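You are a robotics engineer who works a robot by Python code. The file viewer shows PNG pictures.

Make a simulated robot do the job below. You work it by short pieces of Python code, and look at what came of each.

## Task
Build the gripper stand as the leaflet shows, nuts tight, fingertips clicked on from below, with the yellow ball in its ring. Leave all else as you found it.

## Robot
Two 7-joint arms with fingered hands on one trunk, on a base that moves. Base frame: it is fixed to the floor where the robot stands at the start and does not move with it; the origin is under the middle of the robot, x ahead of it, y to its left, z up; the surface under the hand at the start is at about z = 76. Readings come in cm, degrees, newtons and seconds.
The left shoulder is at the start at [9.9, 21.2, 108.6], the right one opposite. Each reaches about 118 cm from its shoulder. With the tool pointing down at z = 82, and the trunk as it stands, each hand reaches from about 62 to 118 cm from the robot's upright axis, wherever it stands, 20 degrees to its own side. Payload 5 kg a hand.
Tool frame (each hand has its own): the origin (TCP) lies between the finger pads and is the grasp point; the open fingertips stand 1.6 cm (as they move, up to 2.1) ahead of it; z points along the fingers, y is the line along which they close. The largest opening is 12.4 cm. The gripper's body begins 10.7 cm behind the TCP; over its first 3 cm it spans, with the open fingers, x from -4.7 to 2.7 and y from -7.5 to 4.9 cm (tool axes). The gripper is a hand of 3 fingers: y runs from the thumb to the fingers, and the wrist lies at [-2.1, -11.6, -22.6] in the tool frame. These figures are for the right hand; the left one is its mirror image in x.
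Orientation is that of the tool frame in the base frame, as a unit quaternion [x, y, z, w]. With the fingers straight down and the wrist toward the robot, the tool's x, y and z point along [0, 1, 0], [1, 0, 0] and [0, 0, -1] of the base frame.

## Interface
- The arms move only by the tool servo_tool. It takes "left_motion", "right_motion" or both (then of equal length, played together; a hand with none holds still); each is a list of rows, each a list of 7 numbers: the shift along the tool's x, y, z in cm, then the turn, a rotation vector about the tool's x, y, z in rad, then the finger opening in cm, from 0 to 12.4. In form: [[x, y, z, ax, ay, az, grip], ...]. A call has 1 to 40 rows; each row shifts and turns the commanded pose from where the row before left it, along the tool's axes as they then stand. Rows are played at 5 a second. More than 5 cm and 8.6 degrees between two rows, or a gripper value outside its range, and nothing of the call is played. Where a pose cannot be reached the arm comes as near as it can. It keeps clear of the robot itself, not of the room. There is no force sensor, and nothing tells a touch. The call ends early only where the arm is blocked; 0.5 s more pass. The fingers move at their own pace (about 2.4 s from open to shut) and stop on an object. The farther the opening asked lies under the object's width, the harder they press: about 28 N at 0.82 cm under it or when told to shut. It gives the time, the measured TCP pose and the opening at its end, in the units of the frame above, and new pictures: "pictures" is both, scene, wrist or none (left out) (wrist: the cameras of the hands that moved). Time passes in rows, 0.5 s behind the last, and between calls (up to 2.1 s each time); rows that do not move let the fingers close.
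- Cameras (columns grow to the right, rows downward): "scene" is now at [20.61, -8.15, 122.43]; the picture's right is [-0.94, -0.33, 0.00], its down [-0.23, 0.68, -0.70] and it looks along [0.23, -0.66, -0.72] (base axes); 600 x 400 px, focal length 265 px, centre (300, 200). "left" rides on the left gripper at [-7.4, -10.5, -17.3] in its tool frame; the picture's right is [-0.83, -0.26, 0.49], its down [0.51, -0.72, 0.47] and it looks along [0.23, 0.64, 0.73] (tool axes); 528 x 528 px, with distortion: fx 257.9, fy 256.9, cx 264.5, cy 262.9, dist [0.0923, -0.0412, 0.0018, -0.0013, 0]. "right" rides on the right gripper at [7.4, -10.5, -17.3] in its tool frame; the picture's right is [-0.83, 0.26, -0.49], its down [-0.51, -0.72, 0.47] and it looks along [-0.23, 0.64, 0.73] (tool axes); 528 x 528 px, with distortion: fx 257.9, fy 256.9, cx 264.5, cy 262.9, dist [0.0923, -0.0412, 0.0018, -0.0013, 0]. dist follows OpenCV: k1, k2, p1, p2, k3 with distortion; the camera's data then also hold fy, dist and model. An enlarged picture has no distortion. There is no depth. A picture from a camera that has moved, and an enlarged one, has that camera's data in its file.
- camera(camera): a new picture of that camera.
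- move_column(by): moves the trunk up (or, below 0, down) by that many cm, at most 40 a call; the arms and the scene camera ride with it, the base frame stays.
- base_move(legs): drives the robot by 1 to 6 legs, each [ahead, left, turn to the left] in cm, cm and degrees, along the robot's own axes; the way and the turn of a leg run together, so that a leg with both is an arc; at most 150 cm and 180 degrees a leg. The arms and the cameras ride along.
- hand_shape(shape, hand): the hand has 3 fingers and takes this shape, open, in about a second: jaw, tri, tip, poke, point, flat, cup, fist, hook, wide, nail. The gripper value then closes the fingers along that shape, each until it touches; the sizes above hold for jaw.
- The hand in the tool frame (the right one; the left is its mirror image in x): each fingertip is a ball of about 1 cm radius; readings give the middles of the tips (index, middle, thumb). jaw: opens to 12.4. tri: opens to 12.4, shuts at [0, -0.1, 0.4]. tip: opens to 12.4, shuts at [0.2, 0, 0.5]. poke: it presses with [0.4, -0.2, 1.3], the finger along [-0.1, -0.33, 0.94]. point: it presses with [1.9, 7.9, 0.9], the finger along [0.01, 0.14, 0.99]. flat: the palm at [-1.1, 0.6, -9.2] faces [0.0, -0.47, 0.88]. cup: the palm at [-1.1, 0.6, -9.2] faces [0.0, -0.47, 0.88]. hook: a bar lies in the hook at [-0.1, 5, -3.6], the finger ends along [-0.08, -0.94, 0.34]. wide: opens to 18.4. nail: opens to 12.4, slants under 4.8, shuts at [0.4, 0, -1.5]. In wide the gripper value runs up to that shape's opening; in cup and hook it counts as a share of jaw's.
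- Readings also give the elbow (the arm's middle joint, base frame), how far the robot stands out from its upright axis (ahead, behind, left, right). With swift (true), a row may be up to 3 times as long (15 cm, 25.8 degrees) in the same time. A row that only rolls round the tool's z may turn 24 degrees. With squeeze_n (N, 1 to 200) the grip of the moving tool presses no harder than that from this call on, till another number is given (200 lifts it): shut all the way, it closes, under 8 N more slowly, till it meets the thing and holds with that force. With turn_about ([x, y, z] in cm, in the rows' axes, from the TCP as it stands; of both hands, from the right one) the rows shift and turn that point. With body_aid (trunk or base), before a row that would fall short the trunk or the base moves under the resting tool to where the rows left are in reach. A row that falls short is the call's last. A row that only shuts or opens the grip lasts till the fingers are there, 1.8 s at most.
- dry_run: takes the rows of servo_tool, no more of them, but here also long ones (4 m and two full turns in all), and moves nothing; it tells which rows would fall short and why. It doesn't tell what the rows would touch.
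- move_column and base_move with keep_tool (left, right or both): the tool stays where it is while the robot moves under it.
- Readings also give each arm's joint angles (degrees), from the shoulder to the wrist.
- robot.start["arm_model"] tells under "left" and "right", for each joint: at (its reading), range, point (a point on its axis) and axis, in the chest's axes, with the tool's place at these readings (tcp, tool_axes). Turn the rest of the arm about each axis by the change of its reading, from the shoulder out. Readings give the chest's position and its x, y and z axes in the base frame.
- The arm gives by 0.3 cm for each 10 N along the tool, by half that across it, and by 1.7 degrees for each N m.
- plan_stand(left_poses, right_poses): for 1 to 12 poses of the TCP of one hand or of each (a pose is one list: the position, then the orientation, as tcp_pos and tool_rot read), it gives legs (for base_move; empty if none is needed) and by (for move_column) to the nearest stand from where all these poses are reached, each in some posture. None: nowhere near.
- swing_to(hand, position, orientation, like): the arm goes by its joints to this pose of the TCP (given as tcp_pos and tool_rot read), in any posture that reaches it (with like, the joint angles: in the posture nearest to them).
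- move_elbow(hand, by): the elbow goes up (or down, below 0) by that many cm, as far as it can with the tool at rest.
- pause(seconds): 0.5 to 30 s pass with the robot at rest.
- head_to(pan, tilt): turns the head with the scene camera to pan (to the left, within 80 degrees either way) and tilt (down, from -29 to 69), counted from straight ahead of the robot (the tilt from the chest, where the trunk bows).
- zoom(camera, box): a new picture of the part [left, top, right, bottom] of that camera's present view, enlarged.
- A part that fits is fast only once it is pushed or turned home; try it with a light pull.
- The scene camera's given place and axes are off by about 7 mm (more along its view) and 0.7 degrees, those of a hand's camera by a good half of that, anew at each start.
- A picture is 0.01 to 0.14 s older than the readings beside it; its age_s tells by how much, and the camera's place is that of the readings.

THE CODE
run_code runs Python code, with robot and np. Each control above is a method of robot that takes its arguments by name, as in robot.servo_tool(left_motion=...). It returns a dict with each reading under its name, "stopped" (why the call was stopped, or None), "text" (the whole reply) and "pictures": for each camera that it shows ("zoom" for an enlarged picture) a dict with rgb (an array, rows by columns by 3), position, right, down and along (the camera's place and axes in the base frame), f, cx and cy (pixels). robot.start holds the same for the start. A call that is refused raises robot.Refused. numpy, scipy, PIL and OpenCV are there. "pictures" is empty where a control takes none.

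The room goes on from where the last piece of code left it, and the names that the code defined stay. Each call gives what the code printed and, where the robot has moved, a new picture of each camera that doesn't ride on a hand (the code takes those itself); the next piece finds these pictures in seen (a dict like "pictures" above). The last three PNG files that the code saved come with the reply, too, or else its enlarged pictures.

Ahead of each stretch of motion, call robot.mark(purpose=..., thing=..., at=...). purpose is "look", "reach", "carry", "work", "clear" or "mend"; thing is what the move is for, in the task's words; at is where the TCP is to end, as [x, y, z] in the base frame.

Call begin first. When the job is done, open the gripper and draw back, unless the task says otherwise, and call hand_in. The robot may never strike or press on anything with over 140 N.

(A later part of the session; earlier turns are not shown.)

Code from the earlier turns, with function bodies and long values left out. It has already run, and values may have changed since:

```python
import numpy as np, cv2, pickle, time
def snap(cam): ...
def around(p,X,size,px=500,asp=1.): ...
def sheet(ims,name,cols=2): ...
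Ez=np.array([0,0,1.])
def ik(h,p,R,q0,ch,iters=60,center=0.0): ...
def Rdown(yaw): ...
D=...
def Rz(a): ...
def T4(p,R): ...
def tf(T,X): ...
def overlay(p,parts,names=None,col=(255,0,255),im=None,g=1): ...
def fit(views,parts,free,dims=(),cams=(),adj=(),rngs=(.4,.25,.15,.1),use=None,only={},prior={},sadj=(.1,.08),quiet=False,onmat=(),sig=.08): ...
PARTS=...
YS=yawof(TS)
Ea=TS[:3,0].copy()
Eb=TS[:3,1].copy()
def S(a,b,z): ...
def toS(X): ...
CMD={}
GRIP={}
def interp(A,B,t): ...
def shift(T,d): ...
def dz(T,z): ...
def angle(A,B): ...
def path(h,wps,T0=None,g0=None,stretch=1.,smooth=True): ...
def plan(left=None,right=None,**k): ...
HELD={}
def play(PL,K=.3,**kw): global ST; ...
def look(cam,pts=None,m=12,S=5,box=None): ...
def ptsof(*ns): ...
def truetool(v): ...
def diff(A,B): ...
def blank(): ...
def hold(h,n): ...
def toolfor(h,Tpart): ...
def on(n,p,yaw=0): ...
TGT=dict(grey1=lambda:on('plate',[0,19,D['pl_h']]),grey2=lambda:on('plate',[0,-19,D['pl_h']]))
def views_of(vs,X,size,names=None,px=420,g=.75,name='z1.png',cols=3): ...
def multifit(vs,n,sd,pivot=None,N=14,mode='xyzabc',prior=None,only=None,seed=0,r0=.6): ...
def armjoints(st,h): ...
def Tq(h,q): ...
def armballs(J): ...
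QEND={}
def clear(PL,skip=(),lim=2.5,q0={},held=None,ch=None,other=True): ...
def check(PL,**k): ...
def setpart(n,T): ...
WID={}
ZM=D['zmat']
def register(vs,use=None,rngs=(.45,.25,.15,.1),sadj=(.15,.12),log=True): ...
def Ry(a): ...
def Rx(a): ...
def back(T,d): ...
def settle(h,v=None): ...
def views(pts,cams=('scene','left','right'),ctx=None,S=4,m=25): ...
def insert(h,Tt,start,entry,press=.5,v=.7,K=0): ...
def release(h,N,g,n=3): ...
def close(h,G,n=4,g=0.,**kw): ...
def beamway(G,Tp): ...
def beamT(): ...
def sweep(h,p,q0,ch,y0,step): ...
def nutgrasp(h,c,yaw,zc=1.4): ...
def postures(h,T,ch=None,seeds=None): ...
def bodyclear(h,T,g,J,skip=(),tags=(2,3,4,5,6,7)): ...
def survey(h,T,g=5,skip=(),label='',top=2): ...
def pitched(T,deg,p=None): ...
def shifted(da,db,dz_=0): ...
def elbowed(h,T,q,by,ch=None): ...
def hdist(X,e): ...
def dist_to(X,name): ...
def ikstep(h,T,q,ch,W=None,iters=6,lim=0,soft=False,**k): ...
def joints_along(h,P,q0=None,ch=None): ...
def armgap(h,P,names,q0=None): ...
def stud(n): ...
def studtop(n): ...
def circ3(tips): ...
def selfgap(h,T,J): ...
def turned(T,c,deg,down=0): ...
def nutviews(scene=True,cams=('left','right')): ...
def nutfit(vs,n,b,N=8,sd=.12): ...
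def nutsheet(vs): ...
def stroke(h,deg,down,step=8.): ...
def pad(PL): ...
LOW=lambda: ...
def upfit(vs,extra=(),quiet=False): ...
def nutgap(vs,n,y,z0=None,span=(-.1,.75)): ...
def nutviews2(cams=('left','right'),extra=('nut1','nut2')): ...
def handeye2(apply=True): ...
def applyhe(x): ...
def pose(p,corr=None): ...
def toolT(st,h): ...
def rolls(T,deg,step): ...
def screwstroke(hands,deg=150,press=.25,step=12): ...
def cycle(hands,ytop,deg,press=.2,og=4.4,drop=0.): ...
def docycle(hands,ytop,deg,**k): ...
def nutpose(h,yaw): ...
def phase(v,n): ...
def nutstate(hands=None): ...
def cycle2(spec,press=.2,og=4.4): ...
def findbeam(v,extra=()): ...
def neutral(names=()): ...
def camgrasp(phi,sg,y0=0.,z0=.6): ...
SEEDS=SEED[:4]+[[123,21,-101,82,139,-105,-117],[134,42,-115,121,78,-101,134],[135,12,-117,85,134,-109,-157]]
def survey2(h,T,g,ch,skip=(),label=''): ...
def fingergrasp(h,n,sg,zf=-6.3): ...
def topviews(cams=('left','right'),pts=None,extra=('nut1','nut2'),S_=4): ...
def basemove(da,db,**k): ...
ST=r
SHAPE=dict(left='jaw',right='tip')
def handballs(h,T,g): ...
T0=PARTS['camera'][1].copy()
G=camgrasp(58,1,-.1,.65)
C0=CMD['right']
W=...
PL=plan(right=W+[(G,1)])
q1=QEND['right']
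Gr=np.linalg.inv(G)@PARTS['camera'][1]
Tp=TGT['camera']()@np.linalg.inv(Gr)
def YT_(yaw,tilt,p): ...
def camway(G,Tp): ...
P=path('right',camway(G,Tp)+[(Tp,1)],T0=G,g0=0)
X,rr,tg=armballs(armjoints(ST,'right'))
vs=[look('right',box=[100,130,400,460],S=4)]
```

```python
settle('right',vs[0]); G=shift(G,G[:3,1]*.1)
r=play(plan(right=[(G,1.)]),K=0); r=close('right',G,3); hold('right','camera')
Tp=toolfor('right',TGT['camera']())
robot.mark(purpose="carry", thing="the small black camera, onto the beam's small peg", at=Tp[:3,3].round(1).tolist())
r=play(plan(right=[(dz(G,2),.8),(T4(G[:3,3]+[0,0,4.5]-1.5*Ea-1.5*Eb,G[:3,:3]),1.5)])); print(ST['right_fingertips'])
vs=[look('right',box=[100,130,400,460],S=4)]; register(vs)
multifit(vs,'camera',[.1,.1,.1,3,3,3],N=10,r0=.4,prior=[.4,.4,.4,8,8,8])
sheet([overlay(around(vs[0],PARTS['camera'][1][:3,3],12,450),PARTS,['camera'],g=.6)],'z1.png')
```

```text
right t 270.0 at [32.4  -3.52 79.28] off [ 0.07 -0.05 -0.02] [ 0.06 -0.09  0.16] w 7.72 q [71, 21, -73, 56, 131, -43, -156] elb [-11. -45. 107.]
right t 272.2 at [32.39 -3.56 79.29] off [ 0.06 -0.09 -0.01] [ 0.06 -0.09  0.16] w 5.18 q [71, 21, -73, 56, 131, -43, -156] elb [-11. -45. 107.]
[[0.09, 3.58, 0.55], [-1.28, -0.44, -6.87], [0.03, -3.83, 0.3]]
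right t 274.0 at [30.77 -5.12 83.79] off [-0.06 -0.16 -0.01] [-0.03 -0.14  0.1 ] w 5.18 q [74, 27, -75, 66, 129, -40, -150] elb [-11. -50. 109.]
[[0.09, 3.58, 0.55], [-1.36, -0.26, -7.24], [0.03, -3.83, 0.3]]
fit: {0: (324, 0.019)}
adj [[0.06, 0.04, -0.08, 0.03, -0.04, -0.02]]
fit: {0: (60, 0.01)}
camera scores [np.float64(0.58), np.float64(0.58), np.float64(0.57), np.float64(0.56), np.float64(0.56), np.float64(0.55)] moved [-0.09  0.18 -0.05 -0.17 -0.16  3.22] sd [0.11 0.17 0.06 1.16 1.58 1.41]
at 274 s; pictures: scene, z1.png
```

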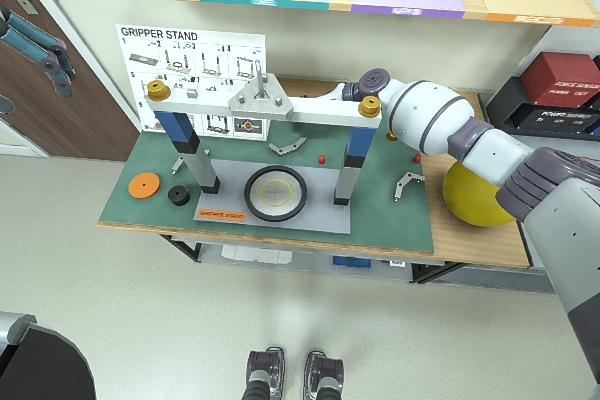

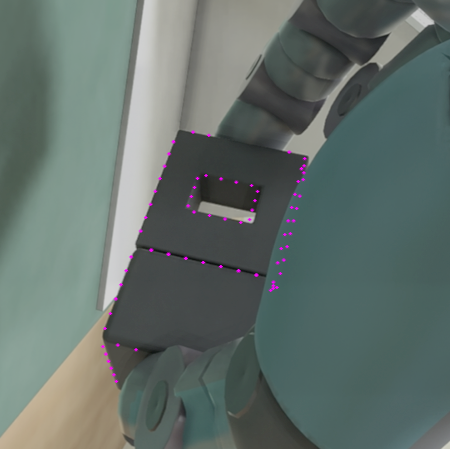

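```python
PL=plan(right=camway(G,Tp)[1:-1]+[(dz(Tp,2.6),1.2)]); check(PL)
r=play(PL); print(ST['right_fingertips'])
cp=tf(PARTS['beam'][1],[0,D['cp_y'],D['bm_h']]); pts=np.vstack([cp+d for d in (6*Ea,-7*Ea,6*Eb,-12*Eb,7*Ez)])
vs=topviews(pts=pts)
multifit(vs,'camera',[.2,.2,.2,3,4,3],N=12,r0=.5,prior=[1,1,1,8,8,8]); print(diff(TGT['camera'](),PARTS['camera'][1]))
views_of(vs,cp+1.5*Ez,13,['camera','beam'],px=480,g=.6)
```

```text
29 rows; every row is in reach
right 29 rows; q [146, 10, -121, 128, 48, -48, 154] elb [-10. -37. 161.] min margin 10@19 err 0.0 
    near: {'blue1/arm': (5.3, 5, 5), 'nut2/arm': (4.7, 7, 5), 'beam/held': (0.9, 28, 9), 'beam': (2.1, 28, 0)}
right t 280.0 at [ -1.35  12.54 116.17] off [-0.14  0.12 -0.16] [ 0.06 -0.39 -0.14] w 5.15 q [127, 18, -106, 128, 48, -64, 139] elb [ -5. -43. 148.]
[[0.09, 3.58, 0.55], [-1.36, -0.26, -7.24], [0.12, -3.85, 0.43]]
fit: {0: (866, 0.014)}
adj [[0.04, -0.03, 0.03, -0.0, 0.03, 0.03]]
beam moved [ 0.01 -0.   -0.   -0.01  0.05  0.01] now [ -0.06  -0.02 110.27]
fit: {0: (862, 0.022), 1: (440, 0.02)}
adj [[-0.01, -0.07, 0.23, 0.09, -0.14, -0.07], [0.01, -0.05, -0.11, 0.0, 0.11, 0.06]]
fit: {0: (33, 0.021), 1: (100, 0.014), 2: (60, 0.019)}
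camera scores [np.float64(0.74), np.float64(0.74), np.float64(0.74), np.float64(0.74), np.float64(0.74), np.float64(0.74)] moved [-0.11 -0.06  0.03 -0.07 -0.95 -0.26] sd [0.02 0.02 0.02 0.51 0.43 0.37]
[-0.16 -0.03  2.59 -0.04 -1.12 -0.31]
at 280 s; pictures: scene, z1.png
```

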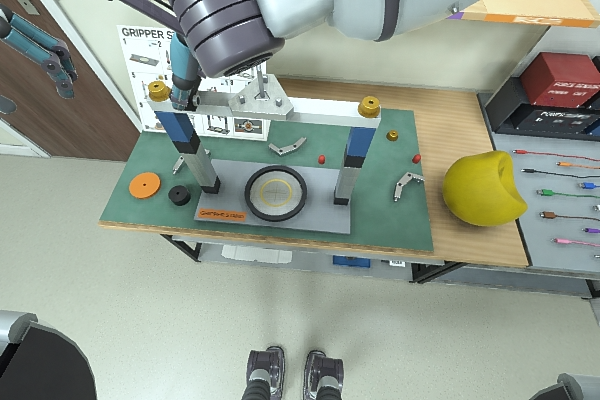

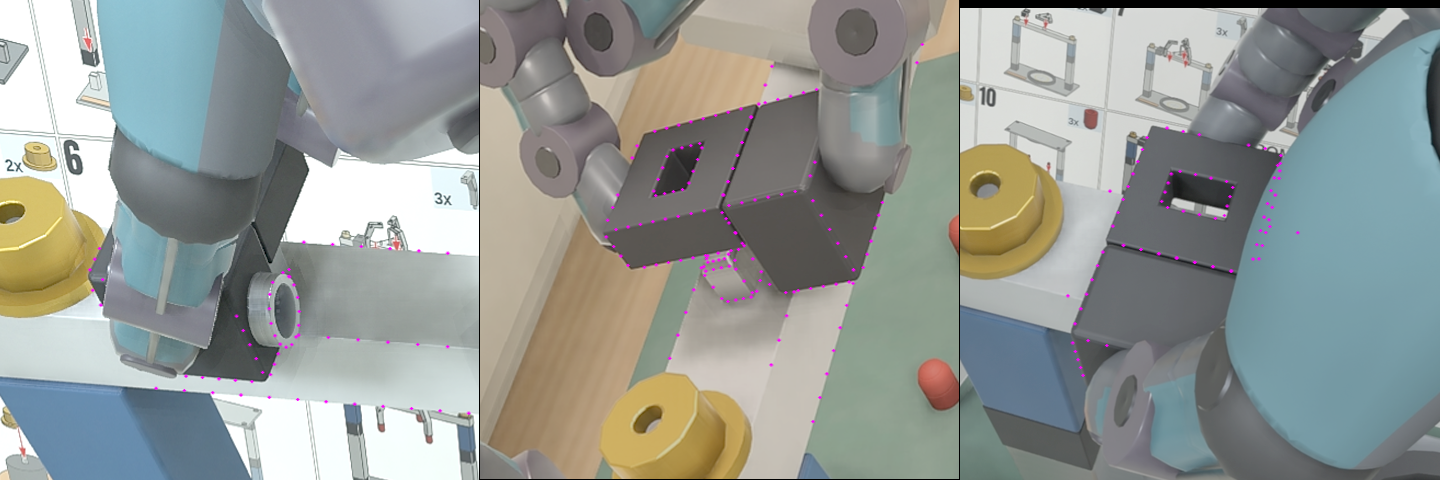

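```python
hold('right','camera'); Tt=TGT['camera'](); f=lambda a,z:toolfor('right',shift(Tt,a*Ea+z*Ez))
r=play(plan(right=[(f(-.13,2.),.3,None,1),(f(-.11,1.5),.25),(f(-.02,1.),.25),(f(0,-.3),.35)]),K=0); setpart('camera',Tt)
vs=topviews(pts=pts)
multifit(vs,'camera',[.1,.1,.4,2,2,2],N=10,r0=.5,prior=[1,1,1,8,8,8]); print(diff(TGT['camera'](),PARTS['camera'][1]))
views_of(vs,cp+.5*Ez,11,['camera','beam'],px=400,g=.6)
```

```text
right t 282.8 at [ -0.99  12.55 113.63] off [0.08 0.07 0.22] [-0.24 -0.26  0.01] w 5.13 q [126, 17, -108, 127, 46, -62, 139] elb [ -4. -43. 147.]
fit: {0: (861, 0.014)}
adj [[0.05, -0.02, 0.03, 0.0, 0.03, 0.03]]
beam moved [ 0.07  0.02 -0.   -0.02  0.08 -0.1 ] now [  0.01   0.   110.26]
fit: {0: (786, 0.021), 1: (452, 0.02)}
adj [[-0.04, -0.05, 0.15, 0.02, -0.04, 0.03], [0.1, -0.01, 0.08, 0.02, 0.04, 0.05]]
fit: {0: (31, 0.022), 1: (101, 0.013), 2: (63, 0.019)}
camera scores [np.float64(0.72), np.float64(0.72), np.float64(0.72), np.float64(0.72), np.float64(0.72), np.float64(0.72)] moved [ 0.12  0.09  0.03 -0.5  -0.46  0.36] sd [0.02 0.02 0.02 0.55 0.44 0.38]
[ 0.03  0.07  0.04 -0.48 -0.54  0.46]
at 283 s; pictures: scene, z1.png
```

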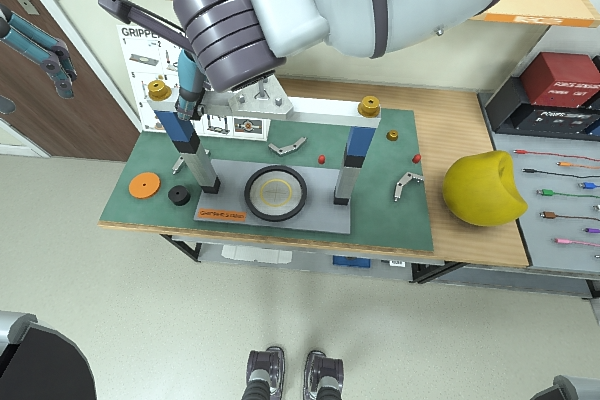

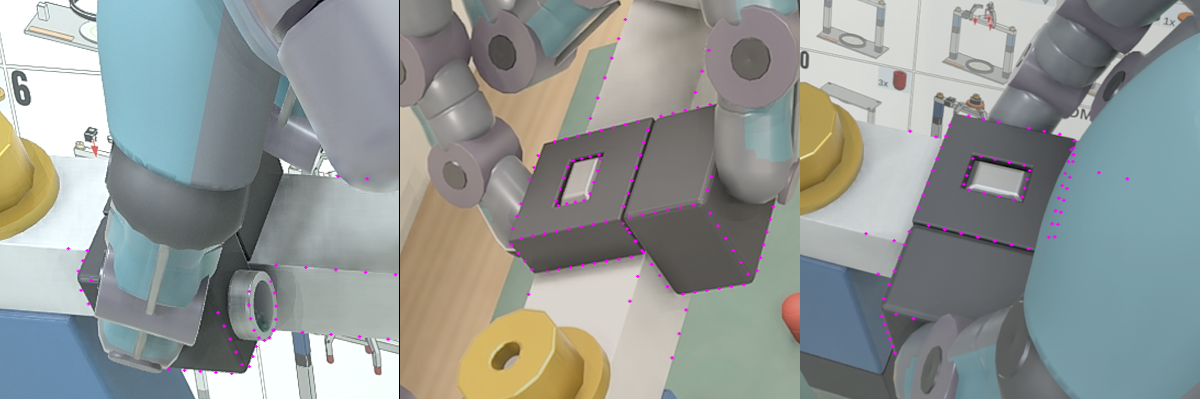

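```python
HELD.clear(); UP=['beam','blue1','blue2','hub','camera']; N=dz(CMD['right'],.25)
UPR=YT_(35,-8,S(9,-12,124))
W1=release('right',N,7.5,2)+[(back(N,3),1.5),(shift(back(N,7),6*Ez),3),(UPR,3.5)]
PL=plan(right=W1); clear(PL); q1=QEND['right']
SHAPE['right']='jaw'
def fingergrasp(h,n,sg,zf=-6.1,lean=0,hgt=1.12):
    T=PARTS[n][1]; y=sg*T[:3,0]; d=-T[:3,1]; R=np.stack([np.cross(y,d),y,d],1)@Ry(lean); c=tf(T,[5.56,0,zf]); c[2]=ZM+hgt
    return T4(c-.47*R[:,2]+.12*y,R)
for lean in (0,8):
    G=fingergrasp('right','fing2',-1,lean=lean,hgt=1.12+(.12 if lean else 0)); print(tf(G,[[.85,2,.47],[-1.55,2,.47],[0,-2,.3]])[:,2]-ZM)
    W2=[(T4(S(17,-14,104),G[:3,:3]),3.5,4.2),(dz(G,8),3.5),(dz(G,2.5),2),(G,1)]
    clear({'right':path('right',W2,T0=UPR,g0=12.4)},q0={'right':q1})
SHAPE['right']='tip'
```

```text
right 17 rows; q [139, 44, -112, 118, 92, -47, 44] elb [-17. -62. 152.] min margin 15@6 err 0.0 
    near: {'beam': (0.8, 0, 0), 'hub': (2.0, 0, 1), 'camera': (0.6, 3, 0)}
[1.12 1.12 1.29]
right 20 rows; q [101, 23, -121, 85, 69, -20, 24] elb [ -4. -47. 126.] min margin 26@19 err 0.0 
    near: {'nut2': (2.2, 8, 4), 'beam': (2.2, 10, 4), 'nut2/arm': (2.8, 19, 5), 'beam/arm': (2.1, 19, 5), 'blue1/arm': (0.2, 16, 5), 'fing2': (1.1, 17, 0), 'grey2/arm': (4.2, 19, 5), 'table': (-0.0, 19, 0)}
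[1.36 1.02 1.41]
right 20 rows; q [97, 24, -116, 80, 95, -22, -1] elb [ -5. -48. 124.] min margin 27@0 err 0.0 
    near: {'blue1/arm': (1.6, 19, 5), 'beam/arm': (4.2, 17, 5), 'nut2/arm': (4.9, 19, 5), 'fing2': (1.1, 18, 0), 'table': (-0.1, 19, 0), 'grey2/arm': (4.4, 19, 5)}
at 283 s; pictures: none, as the robot has not moved
```

```python
SHAPE['right']='jaw'
def seat(k): return PARTS['hub'][1]@T4([0,0,0],Rz(k))@T4([3.7,0,D['hub_h']],np.eye(3))
def rel(h,n,G,Tpart): return Tpart@np.linalg.inv(PARTS[n][1])@G
def survey3(h,T,g,ch,skip=(),label=''):
    L=[]
    for s in SEEDS:
        for q,m,J in postures(h,T,ch,[s]):
            if q[1]>=9: L.append((bodyclear(h,T,g,J,tuple(skip)+('grey1','grey2')),int(m),round(selfgap(h,T,J)),toS(J[3]).round().tolist(),q.round().astype(int).tolist()))
        if L: break
    L.sort(key=lambda a:-min(a[0][0],a[1]/3,a[2]+4)); print('  ',h,label,L[:1])
G1=fingergrasp('left','fing1',-1); G2=fingergrasp('right','fing2',-1,lean=5); G3=fingergrasp('right','fing3',1)
for da,db in ((0,0),(0,10),(0,-12),(4,-12)):
    ch=shifted(da,db); print('STAND',da,db)
    survey3('left',G1,4,ch,label='pick1'); survey3('left',rel('left','fing1',G1,seat(0)),2,ch,label='back')
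    survey3('right',G2,4,ch,label='pick2'); survey3('right',G3,4,ch,label='pick3'); survey3('right',rel('right','fing3',G3,seat(120)),2,ch,label='frontleft')
SHAPE['right']='tip'
```

```text
STAND 0 0
   left pick1 [((7.6, 'spacer', 2), 21, 3, [-22.0, 50.0, 129.0], [103, 58, -125, 79, 142, -57, -112])]
   left back [((1.5, 'blue2', 5), 2, 6, [-21.0, 37.0, 105.0], [58, 36, -36, 81, 142, -104, -170])]
   right pick2 [((2.0, 'blue1', 5), 50, 7, [-10.0, -51.0, 113.0], [80, 28, -88, 82, 72, -39, 1])]
   right pick3 [((2.2, 'ball', 5), 42, 2, [-34.0, -70.0, 109.0], [44, 57, -46, 102, 86, -57, -51])]
   right frontleft [((6.2, 'hub', 3), 8, 6, [-30.0, -54.0, 95.0], [42, 31, -61, 135, 14, -26, -66])]
STAND 0 10
   left pick1 [((7.6, 'spacer', 2), 33, 3, [-21.0, 59.0, 126.0], [95, 56, -113, 86, 130, -53, -98])]
   left back [((2.2, 'blue2', 5), 5, 6, [-19.0, 41.0, 102.0], [58, 28, -36, 83, 136, -99, -166])]
   right pick2 [((1.0, 'blue1', 5), 53, 7, [-12.0, -47.0, 117.0], [83, 37, -94, 85, 82, -34, -8])]
   right pick3 [((2.2, 'ball', 5), 47, 0, [-38.0, -61.0, 107.0], [33, 57, -28, 96, 90, -66, -63])]
   right frontleft [((6.2, 'hub', 3), 4, 7, [-34.0, -54.0, 101.0], [38, 46, -55, 140, 26, -17, -71])]
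STAND 0 -12
   left pick1 [((7.6, 'spacer', 2), 21, 3, [-24.0, 39.0, 127.0], [97, 61, -119, 65, 143, -68, -122])]
   left back [((0.9, 'blue2', 5), 0, 8, [-21.0, 35.0, 119.0], [79, 53, -75, 75, 163, -106, 169])]
   right pick2 [((2.7, 'blue1', 5), 38, 7, [-7.0, -53.0, 111.0], [79, 16, -87, 75, 65, -42, 7])]
   right pick3 [((2.2, 'ball', 5), 38, 5, [-24.0, -80.0, 113.0], [67, 53, -78, 105, 81, -43, -33])]
   right frontleft [((6.2, 'hub', 3), 17, 5, [-24.0, -54.0, 93.0], [48, 17, -70, 126, 1, -32, -57])]
STAND 4 -12
   left pick1 [((7.6, 'spacer', 2), 27, 3, [-24.0, 41.0, 127.0], [94, 67, -113, 72, 137, -67, -119])]
   left back [((-1.3, 'blue2', 5), 0, 5, [-23.0, 30.0, 104.0], [50, 42, -24, 82, 144, -114, -168])]
   right pick2 [((3.7, 'blue1', 5), 20, 9, [2.0, -49.0, 128.0], [104, 10, -127, 82, 69, -17, 39])]
   right pick3 [((2.2, 'ball', 5), 33, 5, [-23.0, -81.0, 113.0], [63, 56, -76, 111, 77, -43, -29])]
   right frontleft [((6.2, 'hub', 3), 14, 5, [-23.0, -53.0, 92.0], [44, 16, -71, 130, -2, -35, -58])]
at 283 s; pictures: none, as the robot has not moved
```

```python
robot.mark(purpose="clear", thing="the small black camera", at=UPR[:3,3].round(1).tolist())
r=play(plan(right=W1))
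robot.mark(purpose="reach", thing="a gripper finger, the far one", at=G2[:3,3].round(1).tolist())
r=robot.hand_shape(shape='jaw',hand='right'); ST=r; GRIP['right']=12.4; SHAPE['right']='jaw'
G=fingergrasp('right','fing2',-1,lean=4,hgt=1.17); G=turned(G,tf(G,[0,0,.47]),12)
W2=[(T4(S(19,-13,106),G[:3,:3]),3.5,4.4),(dz(G,9),3.5),(dz(G,2.6),2)]
PL=plan(right=W2+[(G,1)]); clear(PL); print(tf(G,[[.85,2,.47],[-1.55,2,.47],[0,-2,.3]])[:,2]-ZM)
vs=[look('scene',box=[100,60,440,250]),look('right',box=[0,130,290,480],S=4)]; register(vs[:1],LOW()); upfit(vs[:1],('nut1','nut2')); register(vs[1:]); settle('right',vs[1])
sheet([overlay(around(vs[0],S(0,7,113),22,500),PARTS,['camera','hub'])],'z1.png')
```

```text
right t 287.7 at [  8.91 -12.02 124.12] off [-0.09 -0.02  0.12] [ 0.16  0.03 -0.15] w 7.45 q [138, 45, -110, 118, 92, -48, 44] elb [-17. -63. 151.]
right 20 rows; q [95, 24, -111, 78, 103, -27, -22] elb [ -5. -48. 122.] min margin 27@0 err 0.0 
    near: {'blue1/arm': (2.2, 19, 5), 'beam/arm': (4.5, 17, 5), 'nut2/arm': (5.2, 18, 5), 'fing2': (1.0, 16, 0), 'table': (-0.1, 19, 0), 'grey2/arm': (4.4, 19, 5)}
[1.23 1.06 1.34]
fit: {0: (1136, 0.014)}
adj [[0.01, -0.0, 0.02, -0.0, 0.01, -0.0]]
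beam moved [-0.05 -0.01 -0.01  0.03 -0.15  0.07] now [ -0.04  -0.01 110.25]
fit: {0: (1303, 0.022)}
adj [[0.07, 0.02, -0.08, 0.08, 0.07, 0.06]]
at 289 s; pictures: scene, z1.png
```

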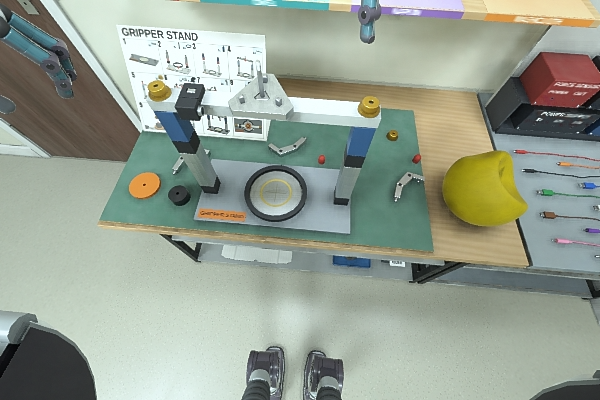

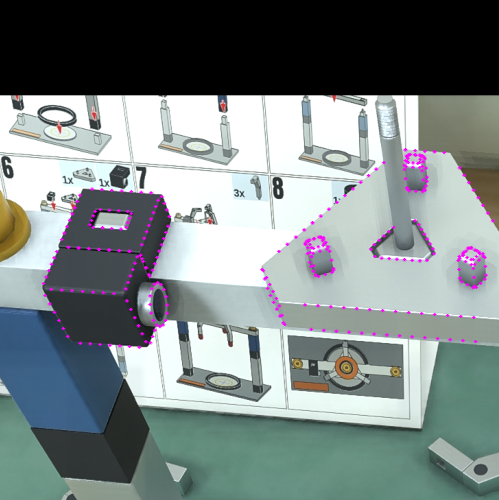

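```python
def realgap(h,names=('blue1','blue2','beam','nut1','nut2','ball','shelf')):
    X,rr,tg=armballs(armjoints(ST,h)); return {n:round(float((dist_to(X,n)-rr).min()),1) for n in names}
r=play(plan(right=W2[:1]+[(dz(G,11),3.5),(dz(G,6),2.5)])); print(realgap('right'))
vs=[look('right',box=[60,150,340,460],S=4)]; register(vs); settle('right',vs[0]); print('vision',diff(dz(G,6),truetool(vs[0])))
clear(plan(right=[(G,1.2)]))
T=PARTS['fing2'][1]
sheet([overlay(around(vs[0],tf(T,[3,0,-4]),16,500),PARTS,['fing2'],g=.8)],'z1.png')
```

```text
right t 292.4 at [19.43 -4.97 84.71] off [-0.02 -0.08 -0.13] [-0.02 -0.12 -0.16] w 4.25 q [100, 27, -111, 84, 101, -30, -17] elb [ -5. -50. 126.]
{'blue1': 2.2, 'blue2': 29.6, 'beam': 5.1, 'nut1': 33.1, 'nut2': 5.8, 'ball': 20.2, 'shelf': 7.6}
fit: {0: (269, 0.018)}
adj [[0.03, -0.04, -0.09, -0.01, 0.01, 0.05]]
vision [-0.06 -0.04 -0.07  0.21 -0.19 -0.17]
right 7 rows; q [94, 25, -110, 79, 101, -28, -22] elb [ -5. -48. 122.] min margin 36@1 err 0.0 
    near: {'beam/arm': (4.6, 4, 5), 'blue1/arm': (2.2, 6, 5), 'fing2': (1.0, 4, 0), 'nut2/arm': (5.3, 6, 5), 'table': (-0.1, 6, 0), 'grey2/arm': (4.3, 6, 5)}
at 292 s; pictures: scene, z1.png
```

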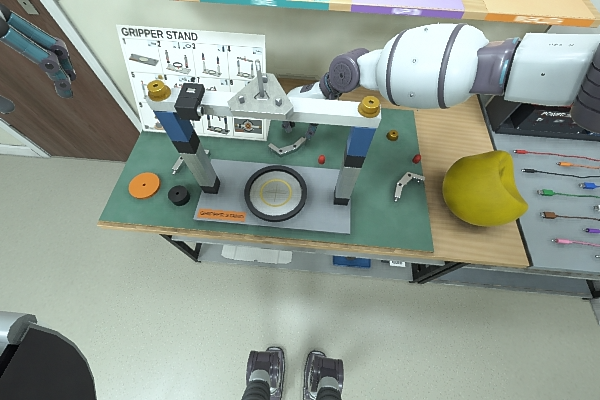

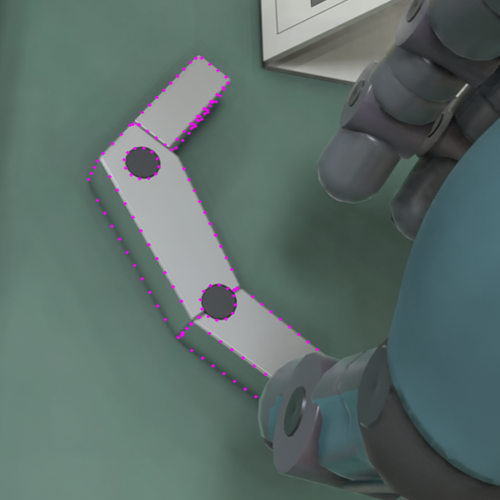

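```python
r=play(plan(right=[(dz(G,1.5),1.5),(G,.7)]),K=0); r=close('right',G,3); hold('right','fing2'); WID['right']=1.6
robot.mark(purpose="carry", thing="a gripper finger, to my left hand", at=S(-15,0,101).round(1).tolist())
r=play(plan(right=[(dz(G,1.5),.7),(shift(dz(G,5),1*Ea-1*Eb),1.5)])); print(ST['right_fingertips'])
vs=[look('scene',ptsof('fing2','ring','tip2')),look('right',box=[60,150,340,460],S=4)]; register(vs)
multifit(vs,'fing2',[.15,.15,.2,4,4,7],pivot=tf(CMD['right'],[0,0,.47]),N=20,r0=.6,prior=[2,2,2,10,10,10])
views_of(vs,tf(PARTS['fing2'][1],[3,0,-4]),16,['fing2'],px=450)
```

```text
right t 294.5 at [19.32 -4.87 78.75] off [-0.13  0.03 -0.09] [-0.48 -0.09 -0.14] w 4.24 q [95, 25, -111, 79, 101, -28, -21] elb [ -5. -48. 122.]
right t 296.8 at [19.33 -4.91 78.7 ] off [-0.12 -0.01 -0.14] [-0.48 -0.09 -0.14] w 1.41 q [95, 25, -111, 79, 101, -28, -21] elb [ -5. -48. 122.]
[[0.86, 1.41, 0.33], [-1.51, 1.07, 0.39], [-0.01, -1.86, 0.29]]
right t 298.6 at [20.46 -5.99 83.71] off [ 0.02 -0.09 -0.13] [-0.48 -0.09 -0.03] w 1.25 q [99, 27, -110, 82, 103, -30, -21] elb [ -5. -50. 125.]
[[0.65, 1.39, 0.39], [-1.61, 1.08, 0.45], [-0.01, -1.86, 0.29]]
fit: {0: (657, 0.017), 1: (137, 0.014)}
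adj [[-0.02, 0.01, 0.01, -0.0, -0.02, -0.02], [-0.0, -0.09, -0.06, -0.02, -0.0, -0.03]]
fit: {0: (155, 0.016), 1: (138, 0.009)}
fing2 scores [np.float64(0.74), np.float64(0.74), np.float64(0.74), np.float64(0.74), np.float64(0.74), np.float64(0.74)] moved [-0.63 -0.47  0.03 -0.39 -0.77  4.67] sd [0.02 0.01 0.03 0.35 0.49 0.21]
at 299 s; pictures: scene, z1.png
```

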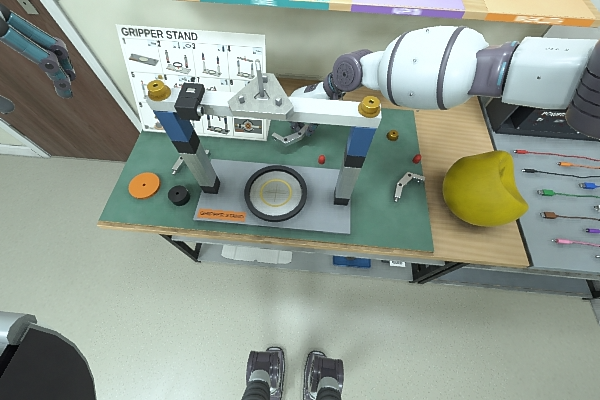

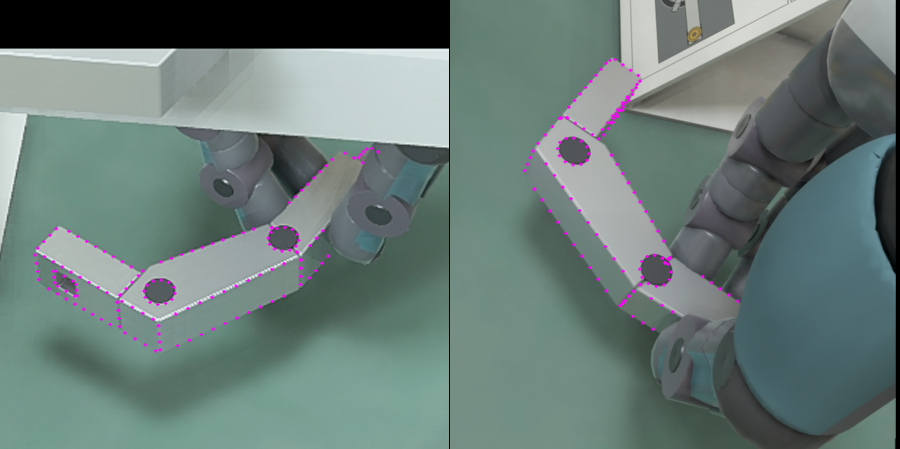

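```python
hold('right','fing2')
def kneegrasp(h,Tf,sy,lam=20,P=(3.45,.3)):
    """from above on the knee; sy: tool y along +/- the finger's y; leaning outward by lam"""
    y=sy*Tf[:3,1]; d=-np.cos(np.radians(lam))*Tf[:3,2]-np.sin(np.radians(lam))*Tf[:3,0]; R=np.stack([np.cross(y,d),y,d],1)
    return T4(tf(Tf,[P[0],0,P[1]])-.45*d+.12*y,R)
TH=T4(S(-10.5,2.8,105),Rz(YS+210)); HR=toolfor('right',TH); KL=kneegrasp('left',TH,1); C0=CMD['right']
print(tf(np.linalg.inv(TH)@KL,[[-.85,1.85,.47],[1.55,1.85,.47],[0,-1.85,.3]]))
WR=[(T4(S(20,-14,89),C0[:3,:3]),3),(YT_(60,-10,S(14,-31,94)),4),(YT_(45,-30,S(-4,-34,98)),4),(YT_(35,-62,S(-16,-22,99)),4),(shift(HR,-6*Eb),3.5),(HR,2)]
WL=[(CMD['left'],.001),(dz(CMD['left'],.01),.001),(shift(back(KL,9),8*Eb),3,4.),(back(KL,4.5),2)]
PL=plan(right=WR,left=WL); check(PL)
print([a[0].round().astype(int).tolist() for a in joints_along('right',PL['right'][0])[::4]])
```

```text
[[ 4.24  1.97 -0.01]
 [ 1.99  1.97  0.81]
 [ 3.5  -1.73  0.44]]
27 rows; left hand would fall short: row 16, 17, 18, 19, 20, 21, 22, 23, 24, 25 (row 16: joint 4 at its end (1 is at the shoulder); short by 0.8 cm and 1.0 degrees; the last pose is in reach with the trunk moved by -35.0 cm; with body_aid the robot looks for a place from which the rows are in reach)
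left 27 rows; q [125, 67, -110, 144, 50, -63, 38] elb [-28.  53. 138.] min margin 0@15 err 19.0 
    near: {}
right 27 rows; q [34, 44, -59, 118, 152, -25, -27] elb [-36. -62.  98.] min margin 2@19 err 0.0 
    near: {'blue1/arm': (3.2, 0, 5), 'grey2/held': (2.1, 11, 9), 'blue1/held': (2.2, 11, 9), 'blue1': (1.5, 22, 2), 'grey2': (1.6, 22, 2)}
[[99, 27, -110, 82, 103, -31, -21], [102, 39, -108, 90, 107, -35, -26], [104, 57, -107, 99, 113, -40, -29], [104, 74, -108, 116, 119, -39, -18], [95, 79, -109, 127, 140, -29, -21], [48, 65, -70, 124, 162, -26, -35], [33, 46, -57, 118, 153, -27, -28]]
at 299 s; pictures: scene
```

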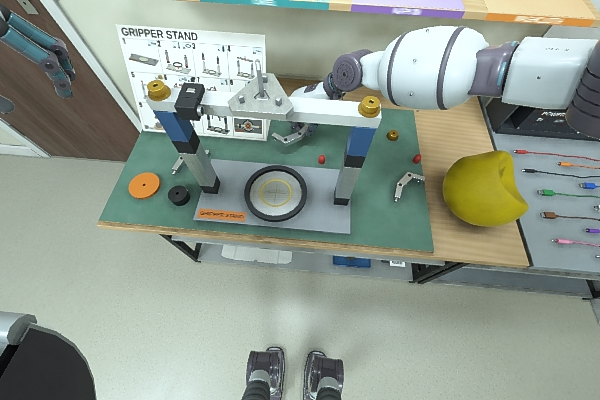

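```python
RA=YT_(52,-15,S(-1,-41,97)); WA=[(T4(S(20,-14,89),C0[:3,:3]),3),(YT_(62,-5,S(15,-32,95)),4),(RA,3.5)]
clear(plan(right=WA)); qR=QEND['right']; mv=-11*Ea+10*Eb; ch=shifted(-11,10)
for ang,p in ((210,(-10.5,2.8,102)),(200,(-10.5,0,102)),(190,(-10.5,-1,100))):
    TH=T4(S(*p),Rz(YS+ang)); HR=toolfor('right',TH); KL=kneegrasp('left',TH,1); R0=shift(RA,mv); L0_=shift(CMD['left'],mv)
    WR=[(T4(S(-17,-20,96),interp(R0,HR,.6)[:3,:3]),3.5),(shift(HR,-4*Eb),3),(HR,2)]
    WL=[(shift(back(KL,10),8*Eb),3.5,4.),(back(KL,4.5),2),(KL,1.5)]
    PL=pad({'right':path('right',WR,T0=R0),'left':path('left',WL,T0=L0_)}); print(ang); clear(PL,q0={'right':qR},ch=ch)
    KP=seat(240)@np.linalg.inv(TH)@KL
    clear({'left':path('left',[(dz(KL,5),2),(shift(dz(KP,6),-6*Ea),3),(dz(KP,2.5),2),(KP,1)],T0=KL,g0=0)},q0={'left':QEND['left']},ch=ch,other=False,held={'left':('fing2',np.linalg.inv(KL)@TH)})
blank()
```

```text
right 16 rows; q [108, 80, -110, 117, 112, -42, -26] elb [-37. -78. 132.] min margin 27@15 err 0.0 
    near: {'blue1/arm': (3.2, 0, 5)}
210
right 20 rows; q [35, 44, -47, 103, 153, -43, -23] elb [-47. -53.  99.] min margin 2@8 err 0.0 
    near: {'blue1': (2.0, 11, 2), 'grey2': (1.7, 11, 2), 'otherarm': (3.2, 19)}
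left 20 rows; q [115, 42, -112, 140, 39, -60, 47] elb [-23.  51. 137.] min margin 0@7 err 3.2 
    near: {'otherarm': (3.2, 19)}
left 16 rows; q [125, 25, -103, 122, 59, -79, 66] elb [-17.  38. 146.] min margin 4@2 err 0.0 
    near: {'hub': (1.2, 6, 0), 'hub/held': (-0.0, 15, 9), 'beam/held': (0.8, 15, 9), 'beam': (0.3, 15, 0)}
200
right 21 rows; q [25, 45, -39, 108, 152, -36, -26] elb [-52. -54.  98.] min margin 0@7 err 0.5 
    near: {'otherarm': (3.2, 20)}
left 21 rows; q [115, 42, -111, 138, 42, -53, 37] elb [-22.  50. 136.] min margin 0@8 err 2.1 
    near: {'otherarm': (3.2, 20)}
left 16 rows; q [125, 25, -102, 122, 59, -80, 66] elb [-17.  38. 145.] min margin 5@2 err 0.0 
    near: {'hub': (2.3, 6, 0), 'hub/held': (-0.0, 15, 9), 'beam/held': (0.8, 15, 9), 'beam': (0.3, 15, 0)}
190
right 21 rows; q [16, 42, -33, 111, 153, -28, -32] elb [-58. -52.  96.] min margin 0@7 err 1.6 
    near: {'otherarm': (3.2, 20)}
left 21 rows; q [112, 43, -112, 136, 45, -45, 24] elb [-23.  51. 135.] min margin 0@9 err 0.6 
    near: {'otherarm': (3.2, 20)}
left 18 rows; q [123, 25, -101, 122, 59, -81, 65] elb [-17.  38. 145.] min margin 7@4 err 0.0 
    near: {'hub': (2.5, 8, 0), 'hub/held': (0.0, 15, 9), 'beam/held': (0.8, 17, 9), 'beam': (0.3, 17, 0)}
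at 299 s; pictures: none, as the robot has not moved
```

```python
def handT(a,b,z,ang,tilt): return T4(S(a,b,z),Rz(YS+ang)@Rx(tilt))
def evalho(TH,ch,giver,taker,sy,qg,qt,lam=20):
    HG=toolfor(giver,TH); K=kneegrasp(taker,TH,sy,lam); out=[]; body=[]
    for h,T,q in ((giver,HG,qg),(taker,K,qt),(taker,back(K,7),qt)):
        q,e,m,J=ik(h,T[:3,3],T[:3,:3],q,ch,25,.15)
        if e>.2: return (-99,)
        c=bodyclear(h,T,3,J,skip=[n for n in PARTS if n not in('beam','blue1','blue2','hub','camera','nut1','nut2','grey1','grey2','ring')]+['wall','leaflet','shelf'],tags=range(8))
        out.append((int(m),c[0],c[1],int(q[1]),round(selfgap(h,T,J)),q.round().astype(int).tolist()))
    return (min(min(o[0],3*o[1]+3,o[3],3*o[4]+12) for o in out),out)
ch=shifted(-12,10); rs=np.random.RandomState(1); R_=[]; t=time.time()
for i in range(260):
    x=(rs.uniform(-14,-6),rs.uniform(-12,8),rs.uniform(88,106),rs.uniform(165,225),rs.uniform(0,45))
    o=evalho(handT(*x),ch,'right','left',1,[50,50,-60,110,130,-40,-25],[112,43,-112,130,45,-45,24]); R_.append((o[0],np.round(x).tolist(),o[1:]))
R_.sort(key=lambda a:-a[0]); print(time.time()-t)
for a in R_[:5]: print(a)
```

```text
15.56506085395813
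(20, [-9.0, -7.0, 90.0, 175.0, 38.0], ([(21, 6.4, 'table', 67, 9, [59, 68, -90, 122, 130, 18, -11]), (27, 8.0, 'hub', 49, 8, [81, 50, -102, 116, 19, 9, 23]), (20, 8.1, 'hub', 56, 8, [91, 56, -108, 123, 26, 10, 19])],))
(18, [-10.0, -7.0, 91.0, 176.0, 38.0], ([(20, 7.2, 'table', 69, 9, [58, 69, -89, 123, 129, 16, -10]), (25, 8.4, 'hub', 50, 8, [79, 50, -98, 118, 16, 5, 25]), (18, 9.3, 'hub', 57, 8, [87, 58, -104, 126, 23, 6, 22])],))
(17, [-10.0, 3.0, 92.0, 180.0, 38.0], ([(20, 5.9, 'ring', 57, 9, [80, 57, -112, 124, 137, 27, -13]), (23, 8.7, 'hub', 61, 8, [80, 62, -100, 121, 18, 12, 23]), (17, 8.8, 'hub', 68, 8, [95, 69, -113, 127, 25, 15, 20])],))
(16.799999999999997, [-7.0, -10.0, 89.0, 175.0, 40.0], ([(26, 4.6, 'grey2', 68, 9, [53, 69, -81, 118, 127, 12, -8]), (33, 6.6, 'grey2', 44, 8, [78, 45, -98, 111, 16, 9, 25]), (25, 7.0, 'hub', 52, 8, [85, 52, -103, 118, 23, 10, 22])],))
(16, [-7.0, 6.0, 93.0, 172.0, 9.0], ([(35, 4.6, 'ring', 26, 8, [12, 27, -33, 109, 128, -8, -27]), (22, 5.3, 'camera', 54, 7, [111, 55, -121, 122, 96, -17, -51]), (16, 7.4, 'camera', 60, 6, [113, 61, -116, 128, 97, -24, -49])],))
at 299 s; pictures: none, as the robot has not moved
```

```python
def evalho2(TH,ch,giver,taker,sy,qg,qt,lam=20):
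    o=evalho(TH,ch,giver,taker,sy,qg,qt,lam)
    if o[0]<-90: return o
    return (min([o[0]]+[-a[5][5]-3 for a in o[1]]),o[1])
ch=shifted(-13,10); R_=[]
for i in range(420):
    x=(rs.uniform(-14,-7),rs.uniform(-10,10),rs.uniform(90,108),rs.uniform(130,205),rs.uniform(-5,35))
    o=evalho2(handT(*x),ch,'right','left',1,[20,35,-35,110,90,-35,-25],[100,50,-100,120,95,-45,-30]); R_.append((o[0],np.round(x).tolist(),o[1:]))
R_.sort(key=lambda a:-a[0])
for a in R_[:6]: print(a)
```

```text
(18.6, [-10.0, 5.0, 91.0, 171.0, 27.0], ([(24, 5.2, 'ring', 21, 9, [3, 21, -21, 120, 49, -27, 35]), (25, 8.9, 'hub', 61, 6, [67, 62, -78, 118, 123, -26, -88]), (19, 9.4, 'hub', 69, 6, [72, 69, -79, 124, 127, -27, -87])],))
(18, [-7.0, 7.0, 93.0, 173.0, 22.0], ([(28, 5.4, 'ring', 24, 9, [10, 24, -26, 116, 57, -21, 35]), (25, 6.8, 'hub', 62, 6, [78, 62, -86, 118, 115, -25, -77]), (19, 7.7, 'hub', 68, 5, [83, 68, -86, 124, 118, -27, -75])],))
(17.700000000000003, [-7.0, 7.0, 92.0, 172.0, 23.0], ([(28, 4.9, 'ring', 21, 9, [9, 22, -24, 116, 54, -23, 35]), (26, 7.3, 'hub', 62, 6, [74, 62, -83, 117, 120, -26, -82]), (21, 7.8, 'hub', 68, 5, [79, 69, -83, 123, 122, -29, -80])],))
(17, [-9.0, -5.0, 93.0, 168.0, 27.0], ([(22, 7.4, 'ring', 34, 9, [1, 34, -16, 122, 59, -20, 38]), (26, 5.0, 'camera', 50, 6, [77, 51, -86, 117, 109, -22, -69]), (20, 6.4, 'camera', 57, 6, [81, 57, -86, 124, 111, -24, -67])],))
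(17, [-7.0, 7.0, 99.0, 172.0, 30.0], ([(17, 8.1, 'grey2', 17, 10, [9, 17, -20, 126, 38, -41, 47]), (25, 5.9, 'hub', 64, 5, [69, 64, -72, 119, 129, -31, -87]), (21, 6.8, 'hub', 71, 5, [73, 71, -71, 123, 134, -34, -86])],))
(16.5, [-8.0, -7.0, 94.0, 171.0, 9.0], ([(32, 6.6, 'grey2', 27, 7, [3, 28, -13, 111, 118, -24, -13]), (23, 4.5, 'hub', 43, 6, [92, 43, -97, 120, 71, -32, -25]), (17, 6.6, 'hub', 46, 6, [98, 47, -95, 127, 74, -35, -22])],))
at 299 s; pictures: none, as the robot has not moved
```

```python
import inspect
names=['plan','path','pad','play','close','release','insert','basemove','check','clear','dry','shifted','handT','evalho2','kneegrasp','fingergrasp','seat','hold','toolfor','YT_','views','multifit','look','topviews','settle','truetool','show','survey3','joints_along','upfit','register','overlay','ptsof','setpart','realgap','selfgap','elbowed']
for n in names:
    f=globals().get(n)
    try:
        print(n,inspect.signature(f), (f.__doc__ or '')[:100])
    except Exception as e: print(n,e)
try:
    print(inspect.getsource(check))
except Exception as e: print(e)
print(PARTS.keys()); print(HELD); print(GRIP); print(D)
blank()
```

```text
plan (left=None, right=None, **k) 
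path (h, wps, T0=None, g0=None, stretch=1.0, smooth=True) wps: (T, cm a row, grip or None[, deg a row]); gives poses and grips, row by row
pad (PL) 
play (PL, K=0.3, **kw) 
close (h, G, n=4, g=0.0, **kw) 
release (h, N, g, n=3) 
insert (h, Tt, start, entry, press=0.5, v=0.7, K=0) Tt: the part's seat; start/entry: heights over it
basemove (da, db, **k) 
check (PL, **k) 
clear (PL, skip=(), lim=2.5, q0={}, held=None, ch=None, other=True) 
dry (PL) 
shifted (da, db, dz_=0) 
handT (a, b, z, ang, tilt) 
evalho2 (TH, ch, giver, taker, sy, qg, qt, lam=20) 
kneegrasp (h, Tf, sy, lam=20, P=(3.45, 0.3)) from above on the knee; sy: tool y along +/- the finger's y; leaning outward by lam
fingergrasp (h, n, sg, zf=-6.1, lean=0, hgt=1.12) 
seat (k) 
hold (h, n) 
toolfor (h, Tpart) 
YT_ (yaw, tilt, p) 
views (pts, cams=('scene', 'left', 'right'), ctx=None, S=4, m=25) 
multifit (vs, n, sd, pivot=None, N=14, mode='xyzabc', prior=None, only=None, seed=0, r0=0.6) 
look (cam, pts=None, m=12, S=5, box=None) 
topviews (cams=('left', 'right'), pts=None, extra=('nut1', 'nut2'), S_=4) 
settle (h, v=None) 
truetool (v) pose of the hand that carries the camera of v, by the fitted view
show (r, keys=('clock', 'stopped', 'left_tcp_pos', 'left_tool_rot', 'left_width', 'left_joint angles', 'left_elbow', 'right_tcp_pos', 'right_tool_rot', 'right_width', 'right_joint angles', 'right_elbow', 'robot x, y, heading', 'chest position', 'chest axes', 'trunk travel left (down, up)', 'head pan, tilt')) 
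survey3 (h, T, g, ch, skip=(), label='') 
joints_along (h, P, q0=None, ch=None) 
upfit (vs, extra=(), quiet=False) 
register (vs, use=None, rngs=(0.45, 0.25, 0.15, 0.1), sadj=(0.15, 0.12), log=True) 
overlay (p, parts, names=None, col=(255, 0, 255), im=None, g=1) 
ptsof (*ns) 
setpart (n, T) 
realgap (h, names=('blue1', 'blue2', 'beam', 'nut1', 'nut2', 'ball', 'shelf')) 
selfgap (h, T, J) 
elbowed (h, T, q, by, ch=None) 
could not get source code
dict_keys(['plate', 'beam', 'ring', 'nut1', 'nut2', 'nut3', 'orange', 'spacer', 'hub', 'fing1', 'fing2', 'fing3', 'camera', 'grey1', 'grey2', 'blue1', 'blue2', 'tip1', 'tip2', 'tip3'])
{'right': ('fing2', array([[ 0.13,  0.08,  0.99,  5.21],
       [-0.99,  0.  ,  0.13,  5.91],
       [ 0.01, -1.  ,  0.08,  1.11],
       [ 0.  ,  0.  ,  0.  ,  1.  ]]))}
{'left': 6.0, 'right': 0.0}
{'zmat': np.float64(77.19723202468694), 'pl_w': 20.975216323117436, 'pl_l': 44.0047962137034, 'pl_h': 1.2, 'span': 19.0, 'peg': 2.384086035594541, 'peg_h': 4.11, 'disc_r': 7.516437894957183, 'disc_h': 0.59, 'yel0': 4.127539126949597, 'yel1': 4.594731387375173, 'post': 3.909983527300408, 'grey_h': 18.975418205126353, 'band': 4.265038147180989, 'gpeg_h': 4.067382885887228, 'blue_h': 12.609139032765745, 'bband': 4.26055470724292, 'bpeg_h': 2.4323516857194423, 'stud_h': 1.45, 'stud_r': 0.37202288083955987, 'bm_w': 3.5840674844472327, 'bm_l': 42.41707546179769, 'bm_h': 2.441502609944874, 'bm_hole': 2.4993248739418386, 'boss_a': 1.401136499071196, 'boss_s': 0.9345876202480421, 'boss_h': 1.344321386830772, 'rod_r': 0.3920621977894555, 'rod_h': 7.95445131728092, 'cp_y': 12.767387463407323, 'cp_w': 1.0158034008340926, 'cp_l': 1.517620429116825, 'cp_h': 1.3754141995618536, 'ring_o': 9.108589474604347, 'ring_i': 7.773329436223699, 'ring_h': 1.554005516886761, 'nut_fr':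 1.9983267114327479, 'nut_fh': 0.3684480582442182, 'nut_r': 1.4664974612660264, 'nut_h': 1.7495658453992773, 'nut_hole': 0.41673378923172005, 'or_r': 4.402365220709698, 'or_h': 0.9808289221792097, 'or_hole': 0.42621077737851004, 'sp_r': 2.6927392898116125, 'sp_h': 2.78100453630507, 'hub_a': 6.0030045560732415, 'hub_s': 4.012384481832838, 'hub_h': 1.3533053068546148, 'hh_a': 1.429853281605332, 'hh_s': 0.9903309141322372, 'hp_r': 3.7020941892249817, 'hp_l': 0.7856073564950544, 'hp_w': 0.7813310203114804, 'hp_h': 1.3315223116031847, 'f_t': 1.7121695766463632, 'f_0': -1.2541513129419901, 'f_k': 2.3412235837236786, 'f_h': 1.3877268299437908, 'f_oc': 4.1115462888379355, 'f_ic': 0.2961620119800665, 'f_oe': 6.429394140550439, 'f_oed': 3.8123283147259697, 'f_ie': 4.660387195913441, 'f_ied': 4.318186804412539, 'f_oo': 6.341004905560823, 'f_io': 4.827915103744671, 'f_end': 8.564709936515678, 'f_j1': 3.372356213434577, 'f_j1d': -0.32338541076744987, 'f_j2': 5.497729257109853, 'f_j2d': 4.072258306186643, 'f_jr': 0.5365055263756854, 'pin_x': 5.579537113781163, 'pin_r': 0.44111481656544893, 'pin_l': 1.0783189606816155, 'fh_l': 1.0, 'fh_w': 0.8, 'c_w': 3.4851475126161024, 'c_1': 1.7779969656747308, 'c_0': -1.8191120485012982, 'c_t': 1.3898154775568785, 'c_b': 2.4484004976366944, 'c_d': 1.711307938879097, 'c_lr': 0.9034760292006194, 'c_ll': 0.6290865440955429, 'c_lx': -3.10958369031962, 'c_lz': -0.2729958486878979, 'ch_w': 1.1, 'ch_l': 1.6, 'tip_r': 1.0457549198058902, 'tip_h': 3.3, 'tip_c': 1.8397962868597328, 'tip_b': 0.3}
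at 299 s; pictures: none, as the robot has not moved
```

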